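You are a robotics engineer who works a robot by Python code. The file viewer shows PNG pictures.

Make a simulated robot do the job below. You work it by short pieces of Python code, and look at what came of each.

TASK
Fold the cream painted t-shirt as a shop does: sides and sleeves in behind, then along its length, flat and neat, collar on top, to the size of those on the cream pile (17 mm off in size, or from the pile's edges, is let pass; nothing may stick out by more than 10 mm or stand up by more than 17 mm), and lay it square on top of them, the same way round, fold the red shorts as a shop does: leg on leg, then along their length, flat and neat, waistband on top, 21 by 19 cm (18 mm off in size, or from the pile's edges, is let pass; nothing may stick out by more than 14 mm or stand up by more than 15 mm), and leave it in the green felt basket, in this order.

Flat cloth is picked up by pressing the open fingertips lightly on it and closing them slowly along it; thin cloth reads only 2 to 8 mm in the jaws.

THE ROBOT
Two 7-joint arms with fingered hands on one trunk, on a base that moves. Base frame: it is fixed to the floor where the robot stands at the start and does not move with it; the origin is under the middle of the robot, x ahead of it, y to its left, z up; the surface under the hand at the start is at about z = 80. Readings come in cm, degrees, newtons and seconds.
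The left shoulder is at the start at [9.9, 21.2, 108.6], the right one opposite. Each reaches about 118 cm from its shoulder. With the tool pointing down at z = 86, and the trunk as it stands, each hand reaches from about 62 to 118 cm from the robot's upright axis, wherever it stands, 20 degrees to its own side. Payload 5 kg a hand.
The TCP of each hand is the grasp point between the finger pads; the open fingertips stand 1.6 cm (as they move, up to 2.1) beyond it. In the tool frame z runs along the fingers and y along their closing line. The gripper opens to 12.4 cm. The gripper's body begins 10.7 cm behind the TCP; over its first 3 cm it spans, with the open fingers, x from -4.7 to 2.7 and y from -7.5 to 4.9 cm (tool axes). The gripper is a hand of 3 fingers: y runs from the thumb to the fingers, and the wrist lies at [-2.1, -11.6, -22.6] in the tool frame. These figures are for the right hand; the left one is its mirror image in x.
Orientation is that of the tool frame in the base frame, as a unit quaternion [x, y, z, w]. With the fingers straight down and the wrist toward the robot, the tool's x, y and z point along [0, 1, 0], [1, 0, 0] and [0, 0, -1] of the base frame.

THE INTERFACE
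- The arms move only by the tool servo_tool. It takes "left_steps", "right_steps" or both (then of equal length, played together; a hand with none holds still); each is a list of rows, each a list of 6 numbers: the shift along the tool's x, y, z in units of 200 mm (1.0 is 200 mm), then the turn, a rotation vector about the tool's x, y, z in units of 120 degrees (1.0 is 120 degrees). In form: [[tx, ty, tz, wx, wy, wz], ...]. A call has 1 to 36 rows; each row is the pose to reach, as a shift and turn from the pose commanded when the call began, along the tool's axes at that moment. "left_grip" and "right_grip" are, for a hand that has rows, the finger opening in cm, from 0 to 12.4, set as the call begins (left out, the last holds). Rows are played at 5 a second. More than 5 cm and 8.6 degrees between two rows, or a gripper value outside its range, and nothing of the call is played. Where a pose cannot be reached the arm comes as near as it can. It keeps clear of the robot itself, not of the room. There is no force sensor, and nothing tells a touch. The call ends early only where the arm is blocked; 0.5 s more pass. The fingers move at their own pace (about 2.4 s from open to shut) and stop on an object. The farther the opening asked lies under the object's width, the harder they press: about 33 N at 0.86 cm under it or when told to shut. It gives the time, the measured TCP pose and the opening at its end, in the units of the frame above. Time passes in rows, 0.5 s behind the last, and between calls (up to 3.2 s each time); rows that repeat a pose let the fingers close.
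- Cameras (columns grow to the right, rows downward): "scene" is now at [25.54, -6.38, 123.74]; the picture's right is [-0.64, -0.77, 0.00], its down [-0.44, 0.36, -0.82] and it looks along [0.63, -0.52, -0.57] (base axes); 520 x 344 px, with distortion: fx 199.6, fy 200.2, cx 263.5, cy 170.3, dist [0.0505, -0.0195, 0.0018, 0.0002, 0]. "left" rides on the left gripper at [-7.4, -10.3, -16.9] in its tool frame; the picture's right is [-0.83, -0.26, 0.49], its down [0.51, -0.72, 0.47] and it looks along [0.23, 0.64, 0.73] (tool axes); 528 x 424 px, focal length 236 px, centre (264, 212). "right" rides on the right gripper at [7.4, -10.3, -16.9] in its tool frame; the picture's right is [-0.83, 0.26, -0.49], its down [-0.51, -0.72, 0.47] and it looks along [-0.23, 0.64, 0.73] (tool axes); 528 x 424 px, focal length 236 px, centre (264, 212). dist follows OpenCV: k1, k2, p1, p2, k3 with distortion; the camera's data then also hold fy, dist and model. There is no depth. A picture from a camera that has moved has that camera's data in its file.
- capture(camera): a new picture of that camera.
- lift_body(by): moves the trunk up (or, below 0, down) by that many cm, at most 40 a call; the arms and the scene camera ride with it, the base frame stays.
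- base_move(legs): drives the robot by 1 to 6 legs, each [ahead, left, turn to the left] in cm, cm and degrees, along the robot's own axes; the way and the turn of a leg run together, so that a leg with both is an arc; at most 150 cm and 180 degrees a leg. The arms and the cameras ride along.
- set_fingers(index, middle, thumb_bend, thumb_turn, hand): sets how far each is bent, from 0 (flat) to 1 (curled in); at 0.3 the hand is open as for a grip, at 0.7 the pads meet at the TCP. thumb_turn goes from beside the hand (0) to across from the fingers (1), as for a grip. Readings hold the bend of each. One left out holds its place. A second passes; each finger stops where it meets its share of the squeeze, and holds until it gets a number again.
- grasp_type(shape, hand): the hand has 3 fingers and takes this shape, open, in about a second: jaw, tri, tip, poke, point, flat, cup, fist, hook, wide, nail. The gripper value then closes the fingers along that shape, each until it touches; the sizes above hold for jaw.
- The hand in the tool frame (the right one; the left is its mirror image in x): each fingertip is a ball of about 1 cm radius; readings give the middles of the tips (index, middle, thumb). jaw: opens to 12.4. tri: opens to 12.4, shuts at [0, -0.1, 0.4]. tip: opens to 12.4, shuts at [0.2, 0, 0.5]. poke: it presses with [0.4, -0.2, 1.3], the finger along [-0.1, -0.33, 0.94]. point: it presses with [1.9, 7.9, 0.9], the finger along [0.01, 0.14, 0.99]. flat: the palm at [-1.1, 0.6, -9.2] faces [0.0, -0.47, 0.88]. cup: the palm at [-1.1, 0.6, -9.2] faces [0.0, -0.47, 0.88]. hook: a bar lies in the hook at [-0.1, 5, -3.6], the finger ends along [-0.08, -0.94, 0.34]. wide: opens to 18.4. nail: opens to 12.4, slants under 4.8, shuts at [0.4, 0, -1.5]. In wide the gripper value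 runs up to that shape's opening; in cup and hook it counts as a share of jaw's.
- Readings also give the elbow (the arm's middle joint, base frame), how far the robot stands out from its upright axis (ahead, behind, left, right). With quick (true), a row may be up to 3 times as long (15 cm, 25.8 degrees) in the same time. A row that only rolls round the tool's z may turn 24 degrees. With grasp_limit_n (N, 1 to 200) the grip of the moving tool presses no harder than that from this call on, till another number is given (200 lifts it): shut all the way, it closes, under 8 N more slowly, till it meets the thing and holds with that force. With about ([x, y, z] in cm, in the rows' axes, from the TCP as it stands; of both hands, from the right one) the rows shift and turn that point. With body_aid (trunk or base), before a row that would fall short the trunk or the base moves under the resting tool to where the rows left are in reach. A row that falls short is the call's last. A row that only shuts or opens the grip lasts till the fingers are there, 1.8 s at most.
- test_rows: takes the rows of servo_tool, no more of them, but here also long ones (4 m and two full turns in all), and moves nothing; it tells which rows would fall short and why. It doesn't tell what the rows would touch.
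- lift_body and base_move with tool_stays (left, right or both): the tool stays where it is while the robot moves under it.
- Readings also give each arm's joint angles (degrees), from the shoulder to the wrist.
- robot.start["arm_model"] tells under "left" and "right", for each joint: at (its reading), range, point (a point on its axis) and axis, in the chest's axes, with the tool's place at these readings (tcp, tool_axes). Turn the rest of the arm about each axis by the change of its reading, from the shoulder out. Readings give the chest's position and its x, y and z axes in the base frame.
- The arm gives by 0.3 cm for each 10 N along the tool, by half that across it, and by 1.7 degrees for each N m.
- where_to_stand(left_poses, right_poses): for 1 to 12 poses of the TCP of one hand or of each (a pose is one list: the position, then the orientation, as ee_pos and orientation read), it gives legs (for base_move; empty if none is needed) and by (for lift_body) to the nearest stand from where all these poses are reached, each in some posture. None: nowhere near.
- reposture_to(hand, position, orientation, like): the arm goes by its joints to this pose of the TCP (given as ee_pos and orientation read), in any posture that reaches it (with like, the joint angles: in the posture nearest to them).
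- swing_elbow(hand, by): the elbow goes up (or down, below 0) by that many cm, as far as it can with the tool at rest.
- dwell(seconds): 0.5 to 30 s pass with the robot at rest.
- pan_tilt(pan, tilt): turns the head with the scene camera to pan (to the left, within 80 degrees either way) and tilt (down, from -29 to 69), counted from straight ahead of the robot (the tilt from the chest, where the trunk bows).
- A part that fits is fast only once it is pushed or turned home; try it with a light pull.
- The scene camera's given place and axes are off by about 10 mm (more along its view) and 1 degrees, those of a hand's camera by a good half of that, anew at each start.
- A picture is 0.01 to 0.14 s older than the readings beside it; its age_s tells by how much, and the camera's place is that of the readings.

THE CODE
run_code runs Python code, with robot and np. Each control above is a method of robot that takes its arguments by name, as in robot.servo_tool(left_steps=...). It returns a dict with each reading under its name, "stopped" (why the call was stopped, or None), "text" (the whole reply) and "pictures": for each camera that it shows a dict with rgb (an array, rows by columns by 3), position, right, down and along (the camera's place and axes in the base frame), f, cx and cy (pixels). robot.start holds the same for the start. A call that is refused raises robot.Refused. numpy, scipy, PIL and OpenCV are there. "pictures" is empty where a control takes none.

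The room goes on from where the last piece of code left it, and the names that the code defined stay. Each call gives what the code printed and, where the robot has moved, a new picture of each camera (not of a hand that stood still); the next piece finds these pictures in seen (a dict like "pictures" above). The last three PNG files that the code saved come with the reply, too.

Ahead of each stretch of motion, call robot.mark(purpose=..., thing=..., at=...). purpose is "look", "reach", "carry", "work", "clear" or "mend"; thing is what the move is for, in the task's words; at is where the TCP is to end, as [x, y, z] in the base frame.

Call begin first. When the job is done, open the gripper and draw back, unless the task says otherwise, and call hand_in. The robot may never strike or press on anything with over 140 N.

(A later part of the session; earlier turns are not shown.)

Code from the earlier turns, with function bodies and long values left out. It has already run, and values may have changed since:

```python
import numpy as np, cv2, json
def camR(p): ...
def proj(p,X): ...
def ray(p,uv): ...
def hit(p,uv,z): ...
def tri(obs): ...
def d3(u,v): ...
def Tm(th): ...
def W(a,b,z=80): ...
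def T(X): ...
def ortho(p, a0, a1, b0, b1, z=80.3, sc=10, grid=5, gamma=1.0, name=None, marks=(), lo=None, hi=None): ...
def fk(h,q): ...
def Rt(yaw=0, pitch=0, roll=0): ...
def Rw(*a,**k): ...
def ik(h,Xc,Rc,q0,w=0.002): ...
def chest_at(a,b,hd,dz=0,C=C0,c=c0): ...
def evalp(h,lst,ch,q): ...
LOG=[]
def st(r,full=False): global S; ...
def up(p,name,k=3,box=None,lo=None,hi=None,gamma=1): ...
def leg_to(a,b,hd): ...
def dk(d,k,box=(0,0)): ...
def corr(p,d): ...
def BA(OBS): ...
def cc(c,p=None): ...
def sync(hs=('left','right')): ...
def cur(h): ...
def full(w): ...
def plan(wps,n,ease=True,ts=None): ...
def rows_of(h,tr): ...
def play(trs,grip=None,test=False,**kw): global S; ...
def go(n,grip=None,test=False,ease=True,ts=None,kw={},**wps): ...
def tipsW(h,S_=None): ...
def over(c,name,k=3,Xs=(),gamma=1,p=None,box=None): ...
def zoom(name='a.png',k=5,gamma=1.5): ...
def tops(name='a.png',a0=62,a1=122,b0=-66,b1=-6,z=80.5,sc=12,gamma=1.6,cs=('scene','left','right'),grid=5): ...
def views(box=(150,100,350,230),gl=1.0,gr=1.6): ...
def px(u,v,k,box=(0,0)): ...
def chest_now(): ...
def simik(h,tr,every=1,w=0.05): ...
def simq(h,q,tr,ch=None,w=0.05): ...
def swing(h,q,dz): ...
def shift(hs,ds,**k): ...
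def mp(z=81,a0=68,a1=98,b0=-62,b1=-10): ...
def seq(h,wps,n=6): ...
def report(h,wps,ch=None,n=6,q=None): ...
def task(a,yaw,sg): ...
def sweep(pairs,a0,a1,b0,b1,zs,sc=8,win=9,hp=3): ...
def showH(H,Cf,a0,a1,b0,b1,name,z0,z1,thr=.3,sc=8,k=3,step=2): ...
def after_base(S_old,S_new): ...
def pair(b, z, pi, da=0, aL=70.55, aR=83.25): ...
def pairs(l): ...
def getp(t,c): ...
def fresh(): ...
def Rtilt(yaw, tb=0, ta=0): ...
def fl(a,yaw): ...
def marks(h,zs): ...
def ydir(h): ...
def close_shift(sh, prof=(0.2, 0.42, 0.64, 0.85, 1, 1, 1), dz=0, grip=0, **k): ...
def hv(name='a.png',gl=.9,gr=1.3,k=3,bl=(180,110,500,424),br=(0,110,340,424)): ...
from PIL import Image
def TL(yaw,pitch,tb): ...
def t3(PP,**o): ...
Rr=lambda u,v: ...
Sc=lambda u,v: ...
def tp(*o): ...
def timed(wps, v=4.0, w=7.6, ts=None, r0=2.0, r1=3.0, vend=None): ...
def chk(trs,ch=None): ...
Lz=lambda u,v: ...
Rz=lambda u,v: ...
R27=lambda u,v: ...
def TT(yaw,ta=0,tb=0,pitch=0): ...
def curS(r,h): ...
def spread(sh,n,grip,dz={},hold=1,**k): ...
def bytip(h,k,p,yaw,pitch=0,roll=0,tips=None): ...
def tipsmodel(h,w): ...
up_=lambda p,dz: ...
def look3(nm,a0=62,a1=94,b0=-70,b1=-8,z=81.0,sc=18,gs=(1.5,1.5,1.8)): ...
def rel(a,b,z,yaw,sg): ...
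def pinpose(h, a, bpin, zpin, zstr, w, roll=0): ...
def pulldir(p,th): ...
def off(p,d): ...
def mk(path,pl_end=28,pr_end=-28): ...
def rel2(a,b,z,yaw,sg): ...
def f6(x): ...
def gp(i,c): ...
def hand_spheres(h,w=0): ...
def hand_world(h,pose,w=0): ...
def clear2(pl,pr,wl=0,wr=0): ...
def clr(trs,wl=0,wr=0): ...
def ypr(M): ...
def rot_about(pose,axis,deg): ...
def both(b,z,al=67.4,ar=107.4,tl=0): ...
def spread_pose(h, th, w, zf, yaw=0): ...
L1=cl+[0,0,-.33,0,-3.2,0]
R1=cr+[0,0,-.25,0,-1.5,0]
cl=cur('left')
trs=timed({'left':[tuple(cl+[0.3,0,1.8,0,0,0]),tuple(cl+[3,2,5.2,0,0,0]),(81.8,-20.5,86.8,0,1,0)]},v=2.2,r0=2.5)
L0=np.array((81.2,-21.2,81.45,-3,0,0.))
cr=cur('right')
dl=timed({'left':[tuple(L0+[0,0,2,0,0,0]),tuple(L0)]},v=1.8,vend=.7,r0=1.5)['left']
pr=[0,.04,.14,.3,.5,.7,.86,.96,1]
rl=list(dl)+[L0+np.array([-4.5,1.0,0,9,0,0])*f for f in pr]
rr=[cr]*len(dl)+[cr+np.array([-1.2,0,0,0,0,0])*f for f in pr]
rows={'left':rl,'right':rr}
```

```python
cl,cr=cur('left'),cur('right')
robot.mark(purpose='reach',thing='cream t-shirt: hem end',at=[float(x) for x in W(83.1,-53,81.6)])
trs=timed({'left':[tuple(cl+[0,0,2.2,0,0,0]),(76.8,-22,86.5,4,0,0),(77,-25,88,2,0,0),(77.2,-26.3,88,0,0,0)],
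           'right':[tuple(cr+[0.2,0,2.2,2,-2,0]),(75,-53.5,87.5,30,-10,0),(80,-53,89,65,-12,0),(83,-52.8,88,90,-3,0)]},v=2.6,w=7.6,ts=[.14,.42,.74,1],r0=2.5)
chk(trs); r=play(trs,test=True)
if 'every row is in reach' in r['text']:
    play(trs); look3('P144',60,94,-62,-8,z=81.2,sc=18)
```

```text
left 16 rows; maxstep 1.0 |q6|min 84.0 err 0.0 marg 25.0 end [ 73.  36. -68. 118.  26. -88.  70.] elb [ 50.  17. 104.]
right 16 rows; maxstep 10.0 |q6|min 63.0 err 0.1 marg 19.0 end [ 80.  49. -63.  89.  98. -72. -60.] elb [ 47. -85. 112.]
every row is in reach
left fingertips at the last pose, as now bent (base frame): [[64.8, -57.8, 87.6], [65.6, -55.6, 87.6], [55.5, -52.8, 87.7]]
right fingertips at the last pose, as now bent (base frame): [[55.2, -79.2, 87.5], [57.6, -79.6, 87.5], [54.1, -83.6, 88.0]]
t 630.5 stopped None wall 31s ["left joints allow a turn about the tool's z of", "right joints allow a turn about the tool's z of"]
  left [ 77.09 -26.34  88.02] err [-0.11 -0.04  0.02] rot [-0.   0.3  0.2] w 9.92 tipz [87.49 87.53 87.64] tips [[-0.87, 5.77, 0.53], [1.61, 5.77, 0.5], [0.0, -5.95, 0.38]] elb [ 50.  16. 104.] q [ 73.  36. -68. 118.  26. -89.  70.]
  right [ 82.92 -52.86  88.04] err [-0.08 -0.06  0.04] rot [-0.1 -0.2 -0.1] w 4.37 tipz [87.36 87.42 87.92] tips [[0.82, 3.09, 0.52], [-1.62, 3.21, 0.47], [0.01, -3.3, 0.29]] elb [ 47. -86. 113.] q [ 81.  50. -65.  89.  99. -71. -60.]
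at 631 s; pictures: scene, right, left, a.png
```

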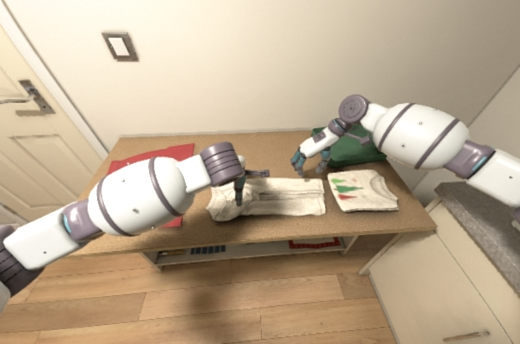

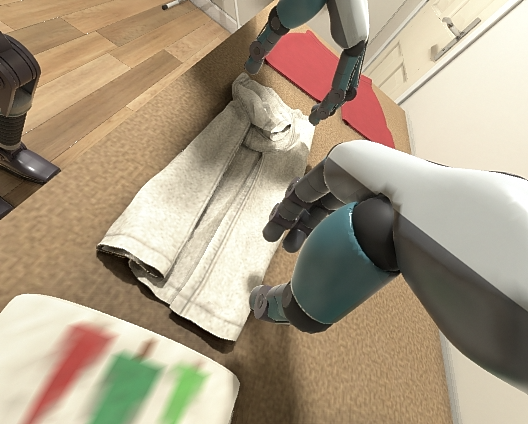

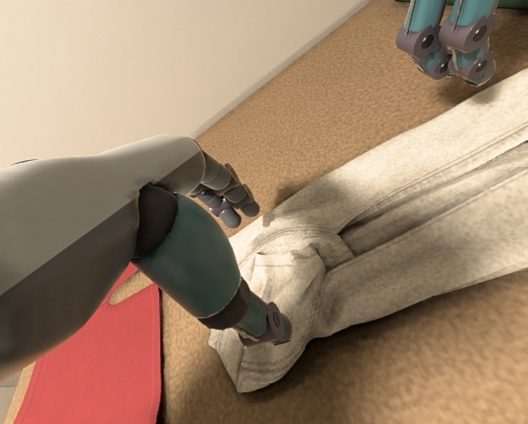

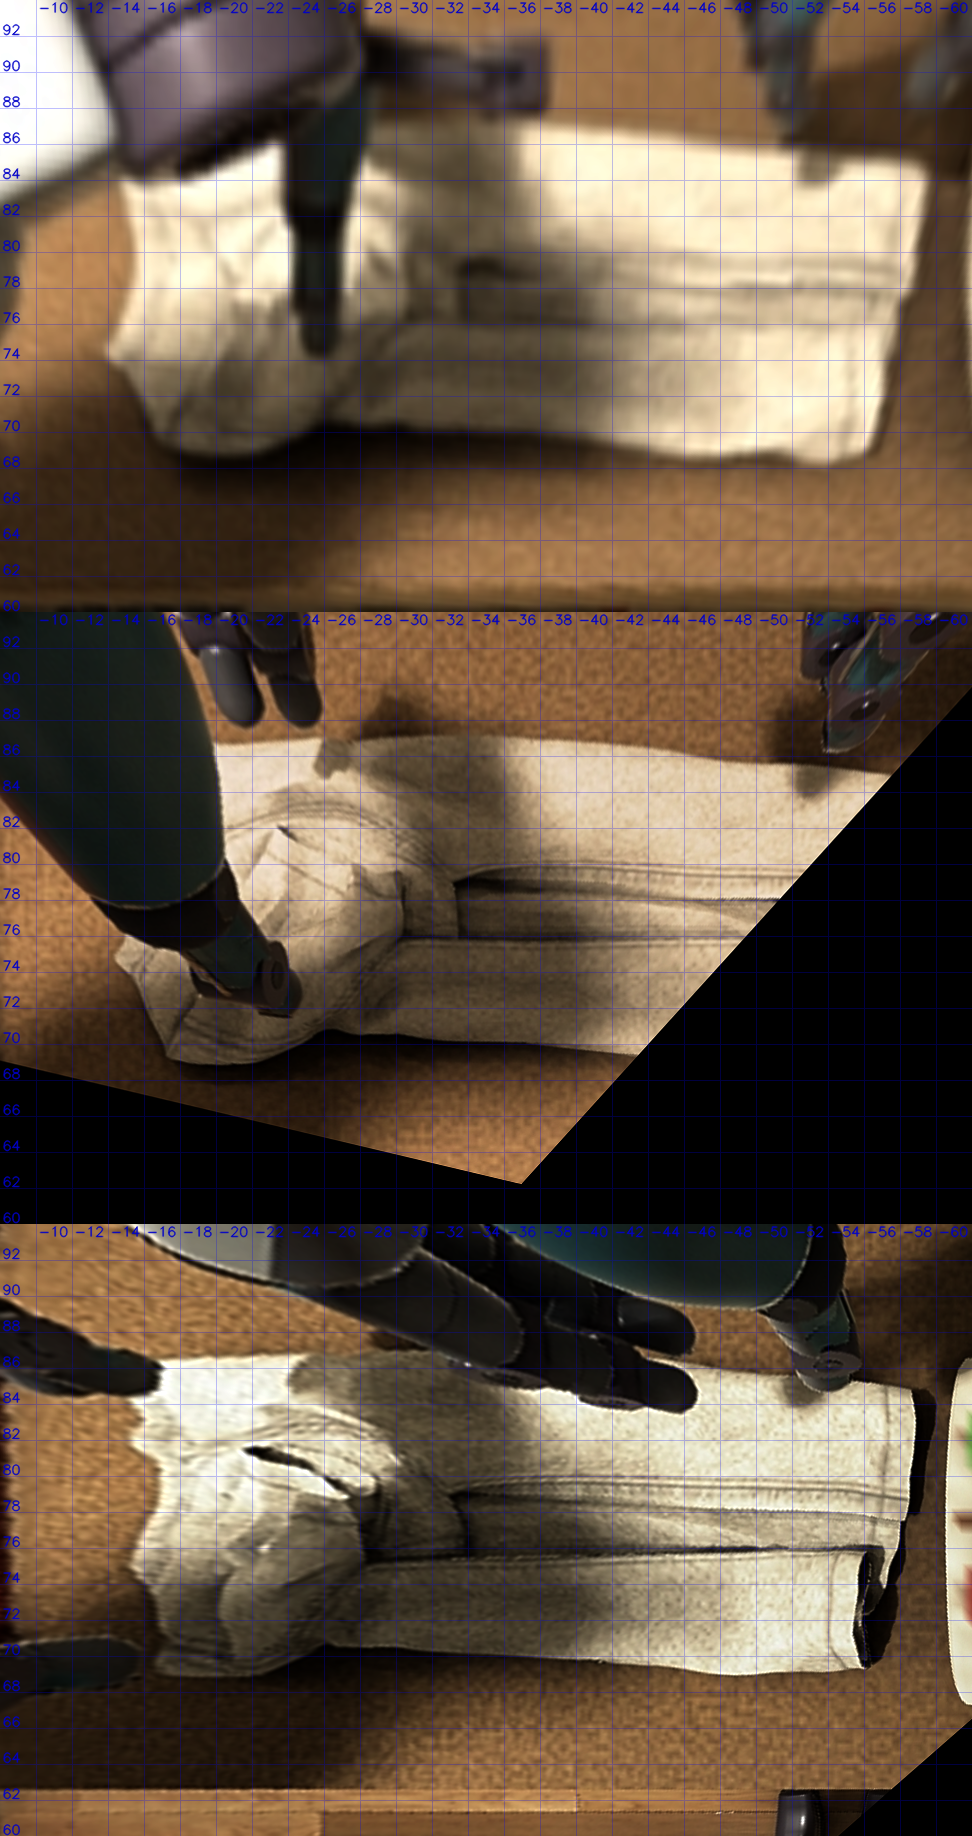

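```python
import inspect
print(cur('left'), cur('right'))
print(len(LOG))
```

```text
[ 77.2 -26.3  88.    0.   -0.    0. ] [ 83.  -52.8  88.   90.   -3.    0. ]
209
at 631 s; pictures: none, as the robot has not moved
```

```python
for i in range(100,130):
    L=LOG[i]
    out=[i,round(L['t'],1)]
    for h in ('left','right'):
        try:
            out.append((np.round(curS(L,h),1).tolist(),L[h+'_gripper_width']))
        except Exception as e: out.append(str(e))
    out.append(np.round(T([*L['robot x, y, heading'][:2],0])[:2],1).tolist())
    print(out)
look3('P145',62,94,-90,-8,z=81.5,sc=16)
over('scene','b.png',k=3)
```

```text
[100, 301.4, ([86.9, -23.2, 81.9, -14.1, 1.7, 0.1], 11.43), ([80.3, -47.4, 81.8, 90.0, 0.8, -0.5], 9.0), [10.8, -29.8]]
[101, 304.9, ([78.0, -22.5, 82.0, -14.1, 1.4, 0.1], 10.85), ([70.9, -49.0, 81.8, 90.1, 0.8, -0.1], 9.05), [10.8, -29.8]]
[102, 307.0, ([80.8, -22.5, 82.3, -14.3, 1.6, 0.1], 11.29), ([73.8, -48.9, 82.2, 90.2, 0.8, -0.1], 8.99), [10.8, -29.8]]
[103, 308.9, ([82.8, -22.4, 82.8, -14.1, 6.8, 0.1], 11.29), ([74.9, -49.0, 82.2, 90.1, 0.7, -0.1], 8.99), [10.8, -29.8]]
[104, 311.7, ([91.9, -25.9, 85.0, -14.2, 6.1, -0.1], 11.29), ([76.5, -49.1, 86.2, 90.1, 0.7, -0.1], 10.15), [10.8, -29.8]]
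[105, 315.7, ([73.3, -51.4, 87.1, -89.9, -1.9, -0.3], 4.88), ([86.2, -52.5, 87.1, 90.1, 0.8, 0.1], 4.85), [10.8, -29.8]]
[106, 317.7, ([73.1, -52.3, 81.9, -89.8, 0.9, 0.2], 4.92), ([85.8, -52.4, 81.9, 90.1, 0.7, -0.1], 4.86), [10.8, -29.8]]
[107, 319.7, ([73.1, -51.4, 82.1, -89.8, 0.9, 0.2], 0.29), ([85.7, -51.5, 82.1, 90.1, 0.7, -0.1], 0.0), [10.8, -29.8]]
[108, 322.4, ([70.0, -53.7, 88.3, -89.8, 0.9, 0.2], 0.01), ([82.4, -53.8, 88.3, 90.1, 0.7, -0.1], 0.0), [10.8, -29.8]]
[109, 324.3, ([69.0, -54.5, 88.9, -89.8, 0.9, 0.1], 0.01), ([81.5, -54.7, 89.1, 90.1, 0.7, -0.1], 0.0), [10.8, -29.8]]
[110, 329.5, ([70.5, -71.4, 91.1, -89.9, 27.9, -0.0], 0.01), ([82.9, -71.4, 91.0, 89.9, -27.2, 0.1], 0.0), [10.9, -46.4]]
[111, 332.4, ([70.6, -74.3, 86.2, -90.3, 13.6, 0.5], 0.01), ([83.0, -74.1, 86.3, 90.1, -11.2, 0.0], 0.0), [10.9, -46.4]]
[112, 334.4, ([70.6, -77.9, 85.9, -90.2, 0.5, -0.0], 7.76), ([83.0, -77.9, 86.0, 90.1, 1.3, -0.1], 7.83), [10.9, -46.4]]
[113, 337.4, ([70.9, -71.0, 86.1, -90.0, 6.8, 0.1], 0.51), ([83.2, -71.0, 86.3, 89.9, -6.7, 0.2], 0.38), [11.1, -46.5]]
[114, 340.0, ([70.9, -76.1, 86.2, -90.2, 1.5, -0.0], 10.56), ([83.2, -76.1, 86.0, 90.1, 0.5, 0.2], 10.57), [11.1, -46.4]]
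[115, 342.1, ([70.9, -77.6, 88.3, -90.3, 1.9, -0.2], 10.39), ([83.3, -77.5, 88.1, 90.0, 0.3, 0.1], 10.53), [11.1, -46.4]]
[116, 345.4, ([70.6, -45.0, 86.9, -90.0, -0.3, -0.1], 4.72), ([83.1, -45.1, 86.8, 90.0, 1.0, 0.1], 4.59), [11.1, -46.4]]
[117, 347.5, ([70.5, -44.0, 81.9, -90.2, 2.2, 0.1], 4.85), ([82.9, -43.5, 81.8, 89.8, -0.5, 0.1], 4.69), [11.1, -46.4]]
[118, 349.5, ([70.4, -46.3, 82.1, -90.2, 2.2, 0.1], 0.13), ([82.8, -45.8, 82.0, 90.0, -0.5, 0.0], 0.0), [11.1, -46.4]]
[119, 353.6, ([70.6, -61.2, 97.2, -90.1, -15.3, -0.0], 0.01), ([83.1, -60.9, 97.2, 89.9, 16.8, 0.1], 0.0), [11.1, -46.4]]
[120, 361.3, ([70.7, -75.8, 89.5, -90.0, -32.1, -0.1], 0.01), ([83.2, -76.3, 89.7, 90.0, 33.8, 0.0], 0.0), [11.1, -46.4]]
[121, 366.7, ([70.8, -75.1, 88.3, -90.0, -32.1, -0.1], 0.01), ([83.3, -75.1, 88.4, 90.0, 33.8, 0.0], 0.0), [11.1, -46.4]]
[122, 369.3, ([70.7, -80.2, 95.1, -90.1, -5.0, 0.0], 2.62), ([83.2, -80.1, 95.4, 90.2, 5.0, 0.1], 2.54), [11.1, -46.4]]
[123, 371.9, ([70.5, -70.6, 86.7, -89.9, -0.0, 0.2], 10.24), ([83.0, -70.6, 86.8, 90.2, 0.0, -0.2], 10.28), [11.1, -46.4]]
[124, 373.6, ([70.5, -69.8, 86.8, -90.0, -0.2, 0.3], 10.03), ([82.8, -69.8, 86.6, 90.2, 0.1, -0.3], 10.22), [11.1, -46.4]]
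[125, 376.0, ([70.5, -69.6, 96.0, -90.0, -0.0, 0.2], 10.09), ([82.9, -69.5, 96.0, 90.3, -0.2, -0.0], 10.21), [11.1, -46.4]]
[126, 379.1, ([72.3, -75.4, 87.2, -90.1, -5.3, -0.0], 0.67), ([83.8, -75.4, 86.9, 90.2, 9.8, 0.0], 1.02), [11.1, -46.4]]
[127, 381.9, ([72.2, -69.5, 86.8, -90.3, -0.2, 0.2], 11.41), ([83.8, -69.6, 86.8, 90.0, 0.9, 0.2], 11.89), [11.1, -46.4]]
[128, 384.4, ([72.3, -71.1, 86.5, -90.3, -1.9, 0.3], 11.55), ([83.8, -71.3, 86.6, 90.2, 3.6, -0.1], 11.89), [11.1, -46.4]]
[129, 386.8, ([72.2, -72.6, 96.5, -90.3, -1.8, 0.3], 11.69), ([84.0, -72.8, 96.5, 90.2, 3.6, -0.1], 11.89), [11.1, -46.4]]
at 631 s; pictures: a.png, b.png
```

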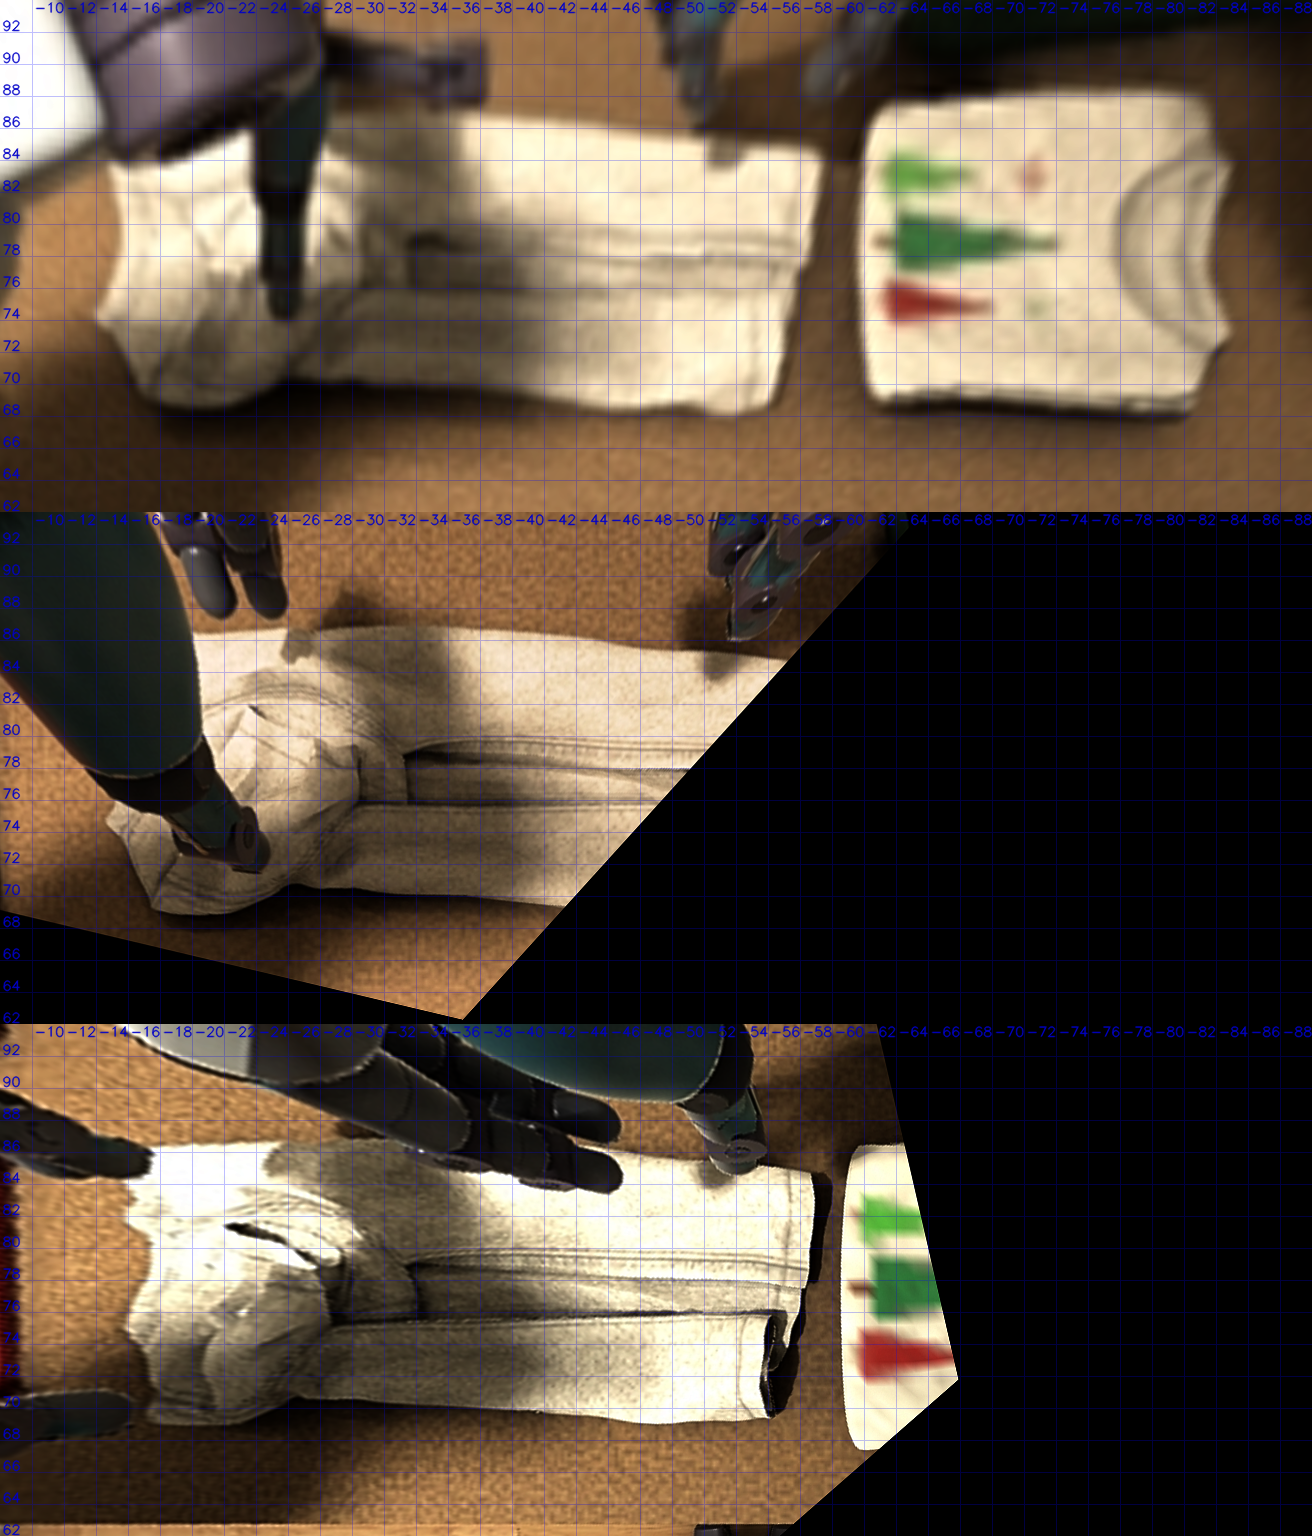

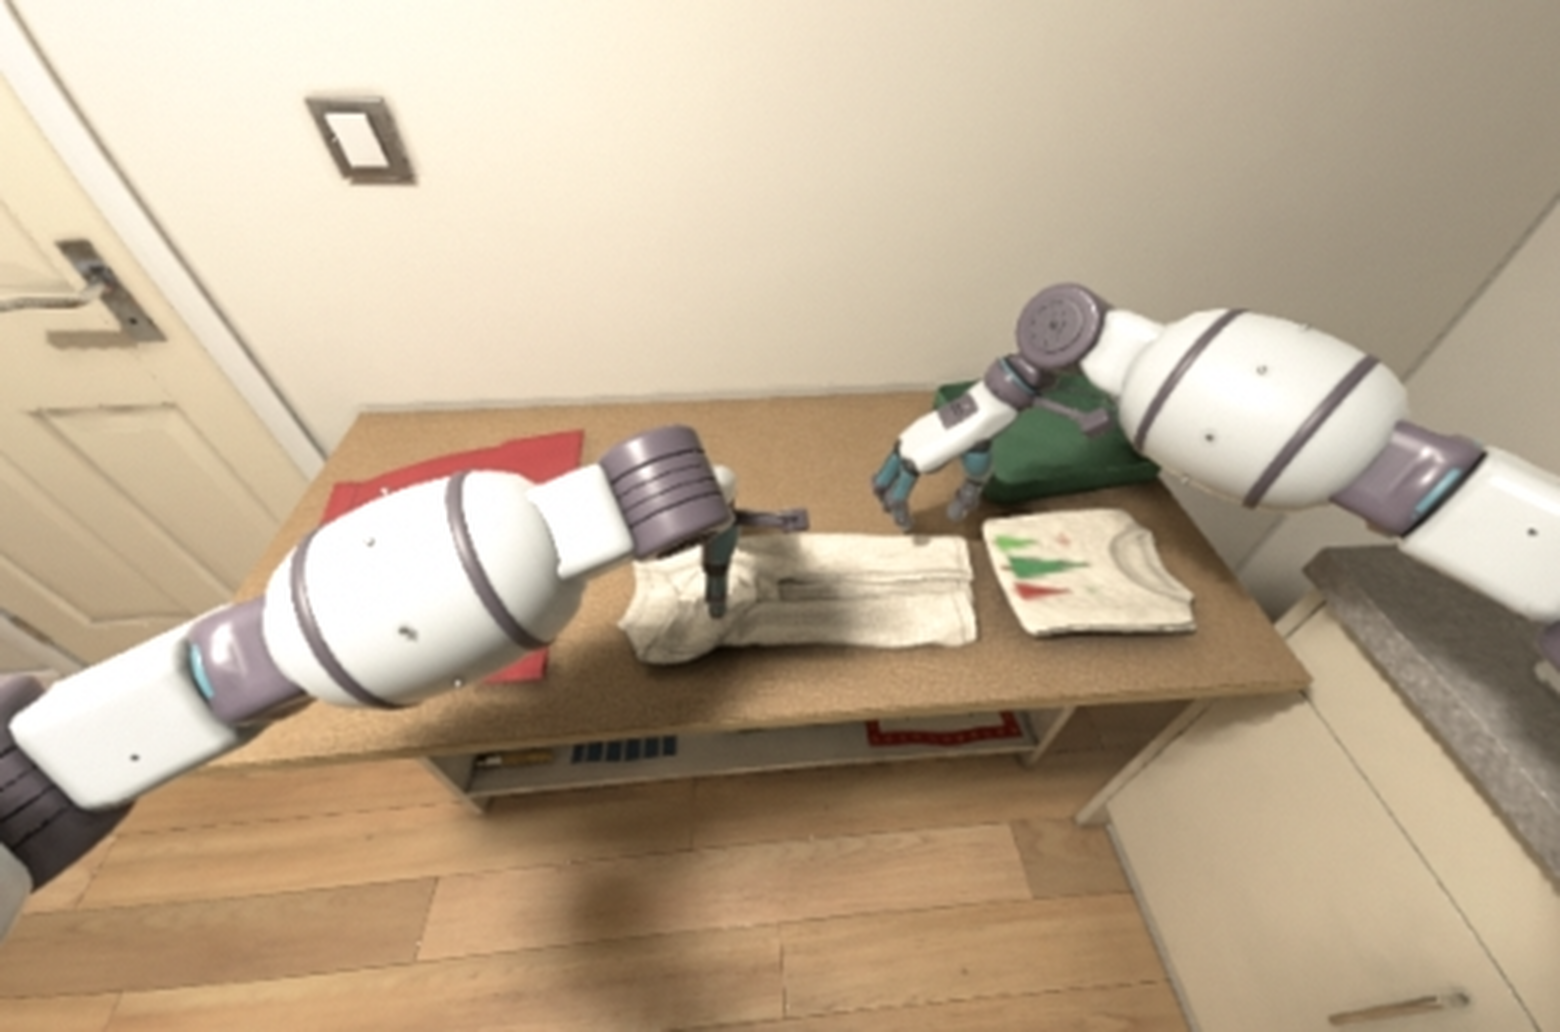

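```python
over('left','b.png',k=3,gamma=1.4,p=P145['left'])
over('right','c.png',k=3,gamma=1.7,p=P145['right'])
```

```text
at 631 s; pictures: b.png, c.png
```

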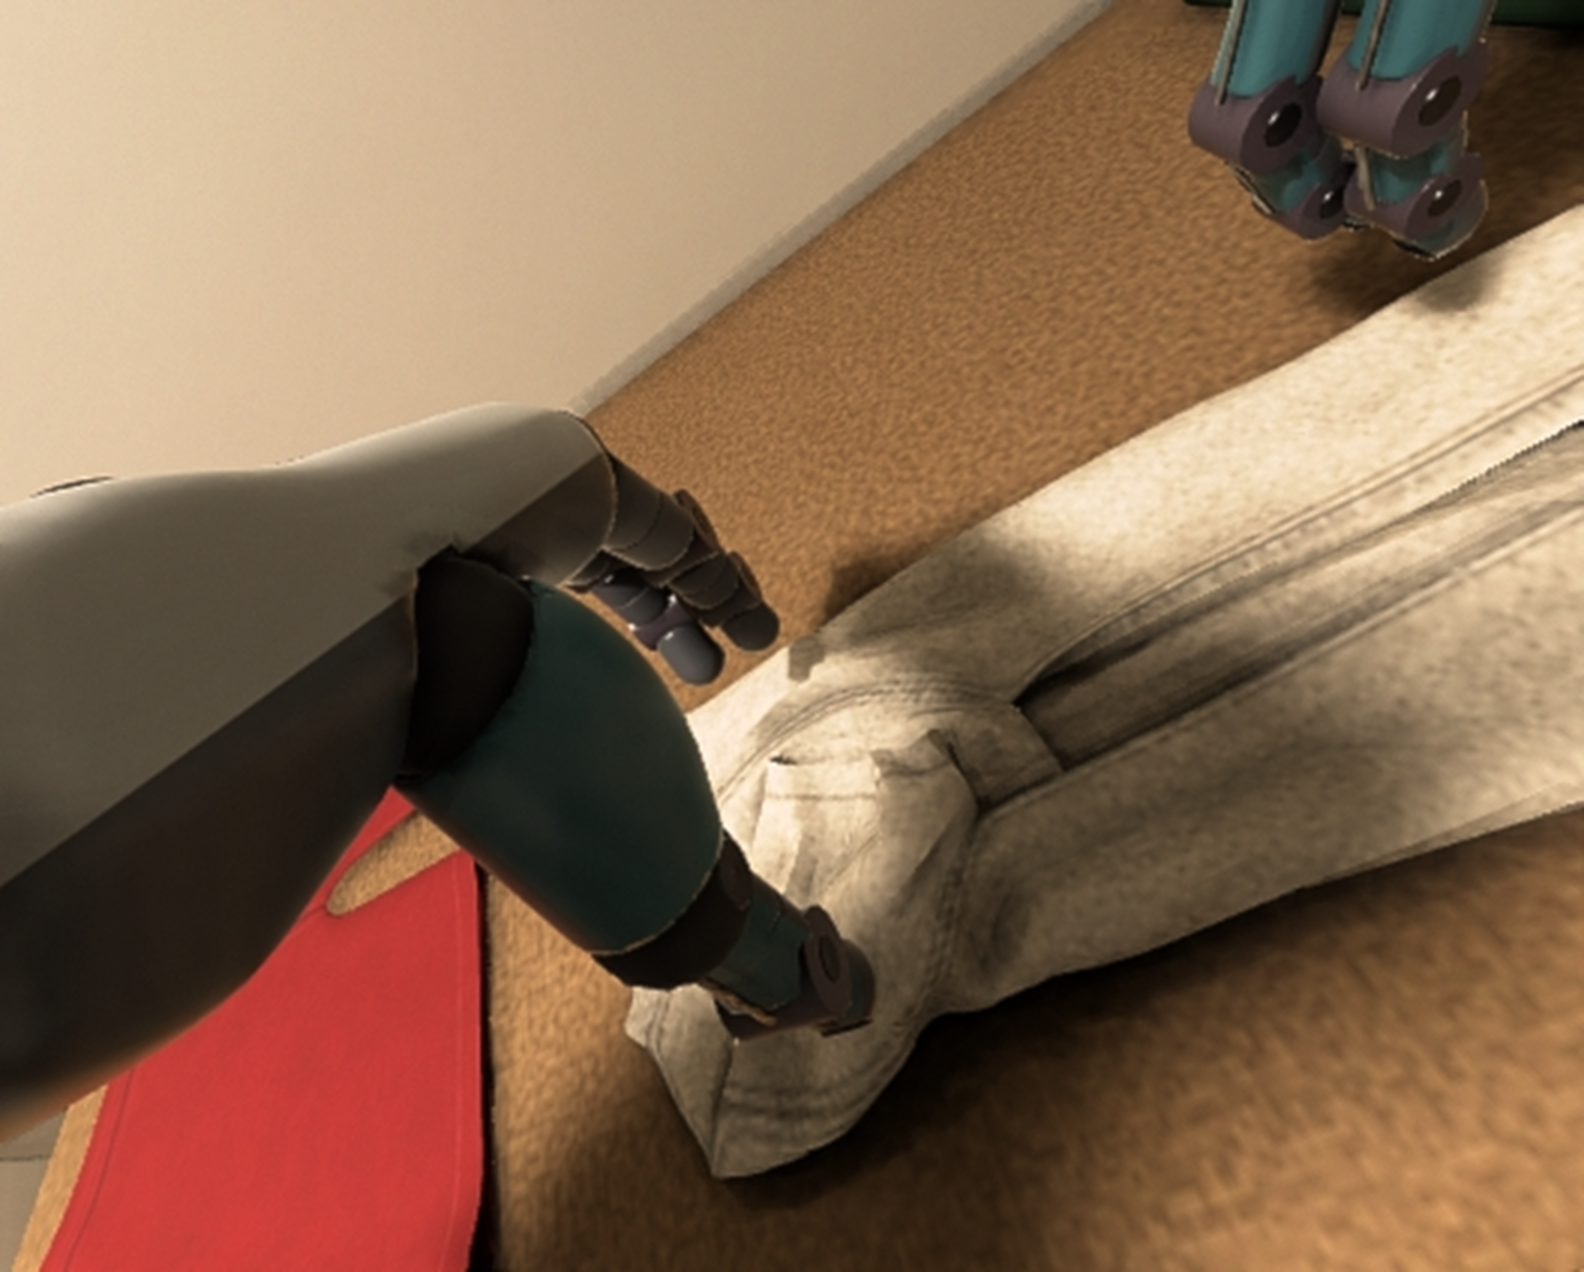

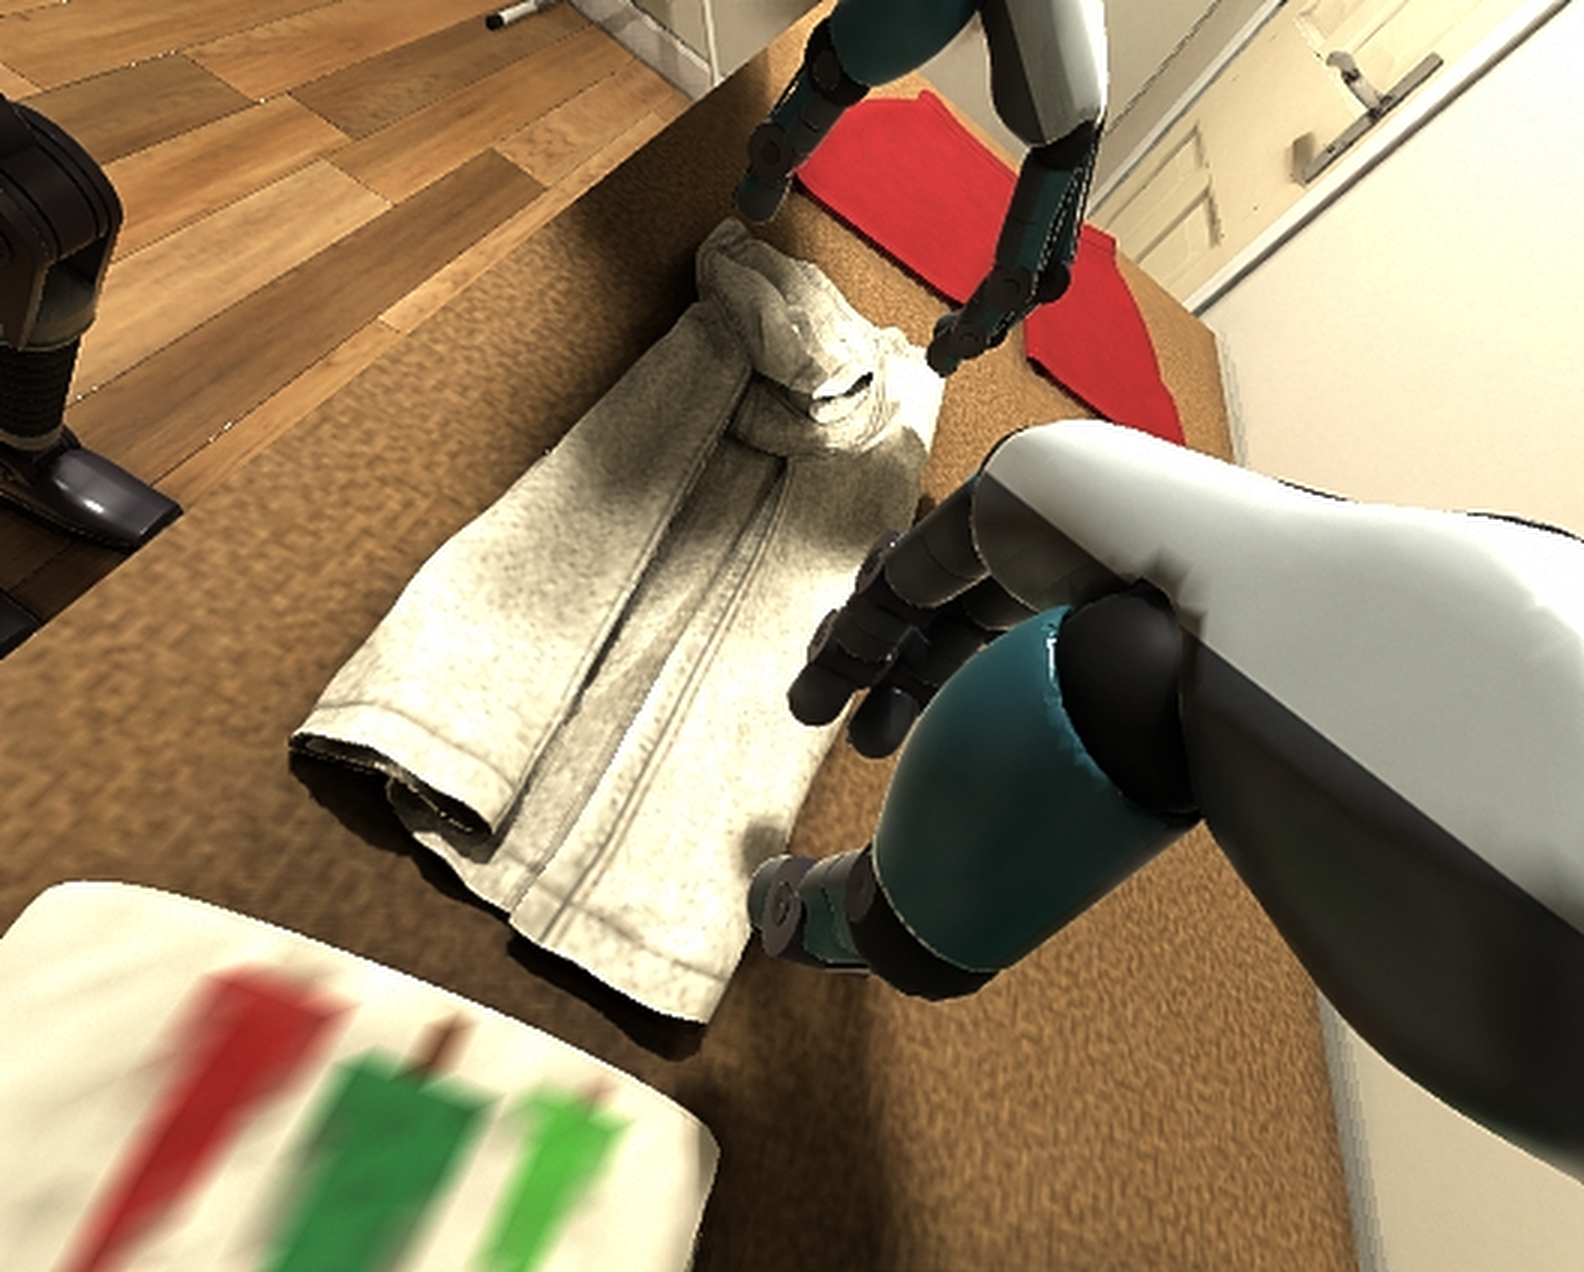

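```python
cams=[cc(c,P145[c]) for c in ('left','right')]
H,Cf=sweep(cams,66,90,-42,-12,np.arange(80,86.01,.15),sc=8,win=11,hp=4)
showH(H,Cf,66,90,-42,-12,'a.png',80,85,thr=.25,sc=8,k=5,step=1.5)
ims=[ortho(cc(c,P145[c]),66,90,-42,-12,z=82.5,sc=30,grid=2,gamma=g) for c,g in zip(('left','right'),(1.4,1.8))]
Image.fromarray(np.hstack(ims)).save('b.png')
```

```text
at 631 s; pictures: a.png, b.png
```

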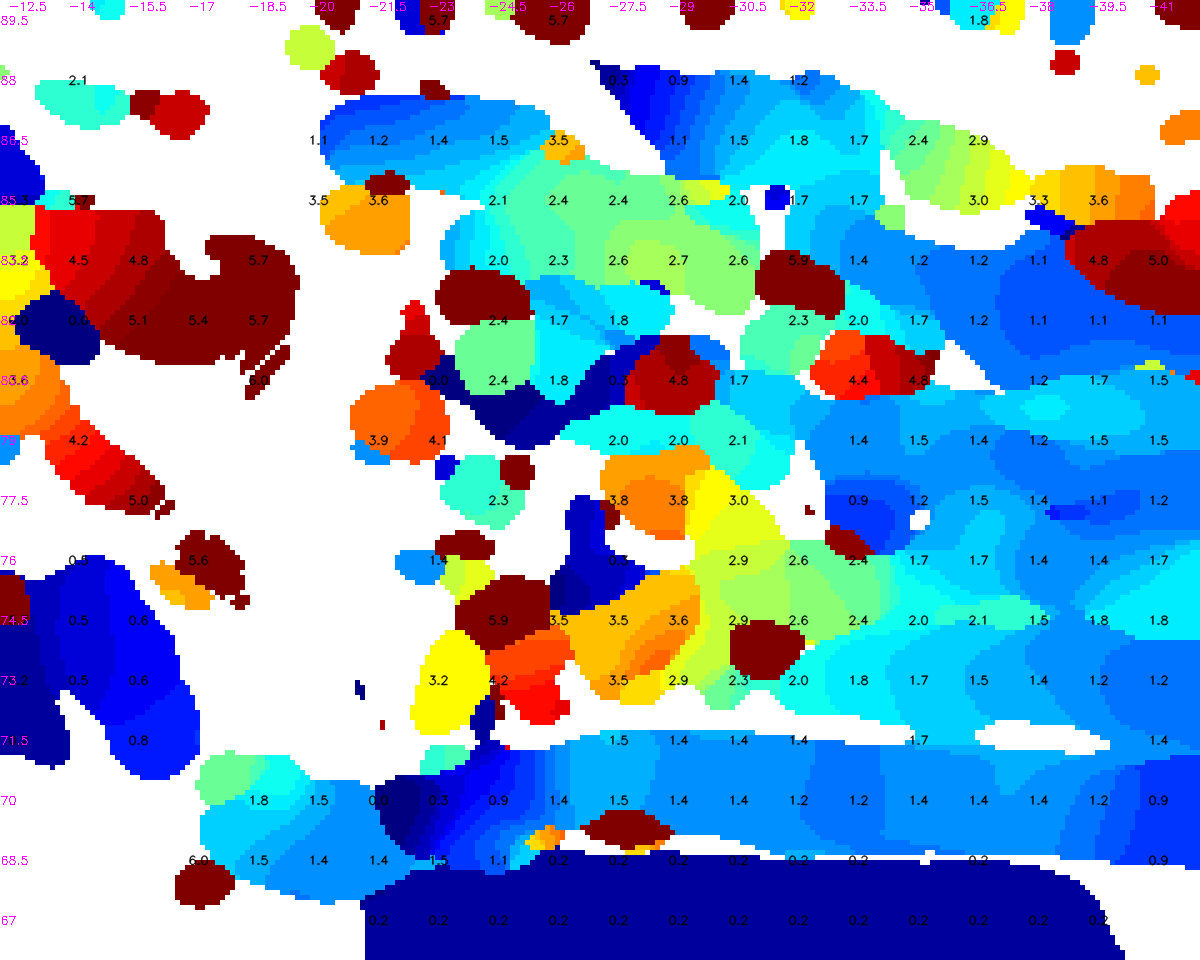

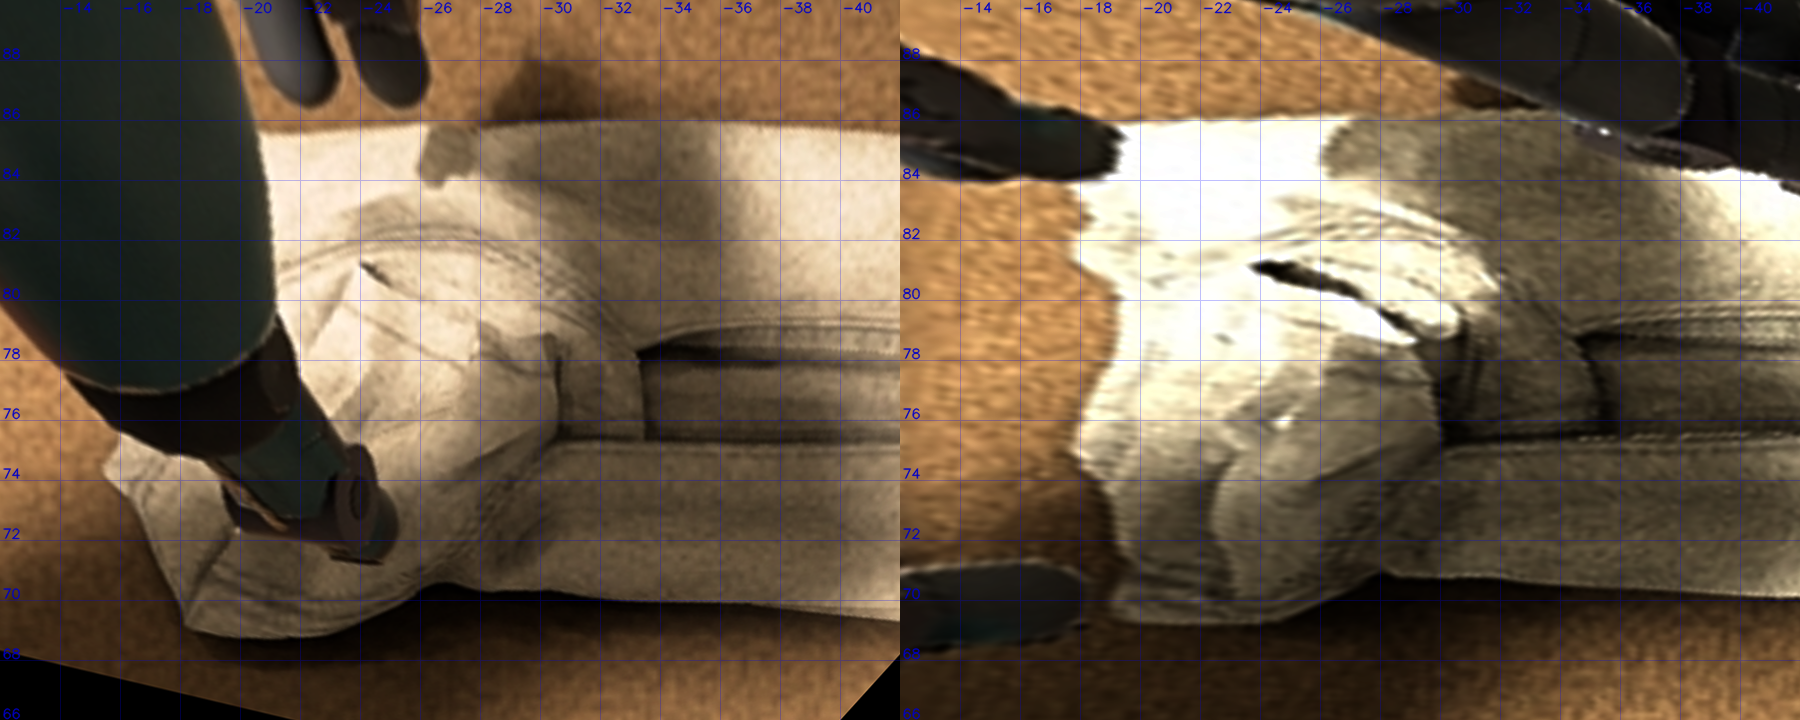

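```python
robot.mark(purpose="work",thing="cream painted t-shirt",at=[float(x) for x in W(75.5,-26.8,81.9)])
tr=timed({'left':[(75.6,-26.8,86.0,0,0,0),(75.5,-26.8,81.9,0,0,0)]},v=1.0,vend=.4)
chk(tr); print(len(tr['left']))
r=play(tr,grip=3.0)
```

```text
left 11 rows; maxstep 1.0 |q6|min 85.0 err 0.0 marg 25.0 end [ 69.  36. -71. 116.  20. -85.  72.] elb [ 48.  16. 101.]
11
t 633.2 stopped None wall 27s ["left joints allow a turn about the tool's z of"]
  left [ 75.47 -26.82  82.19] err [-0.03 -0.02  0.29] rot [-0.1  0.2  0.2] w 2.1 tipz [81.8  81.72 81.91] tips [[-0.81, 1.46, 0.39], [1.49, 1.64, 0.48], [-0.12, -2.18, 0.27]] elb [ 47.  16. 101.] q [ 69.  36. -71. 116.  20. -85.  71.]
at 633 s; pictures: scene, left
```

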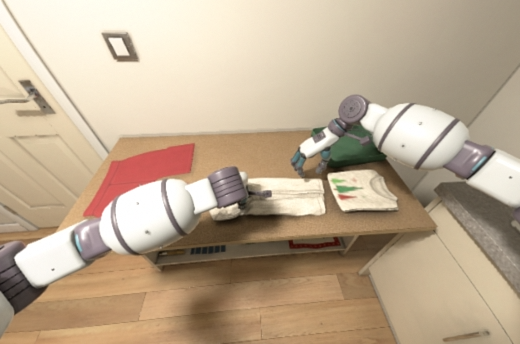

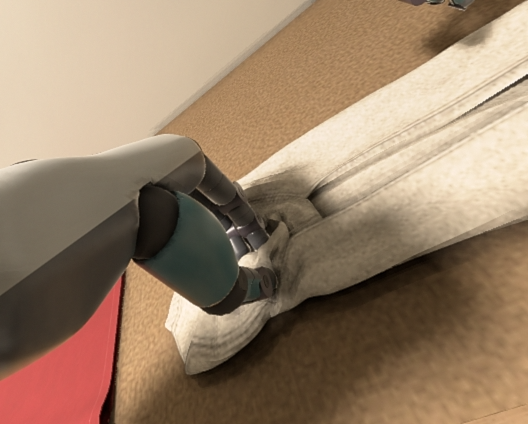

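```python
look3('P146',64,92,-44,-10,z=82,sc=20)
over('left','b.png',k=5,gamma=1.3,p=P146['left'],box=(140,150,420,400))
over('right','c.png',k=7,gamma=1.8,p=P146['right'],box=(200,40,360,190))
```

```text
at 633 s; pictures: a.png, b.png, c.png
```

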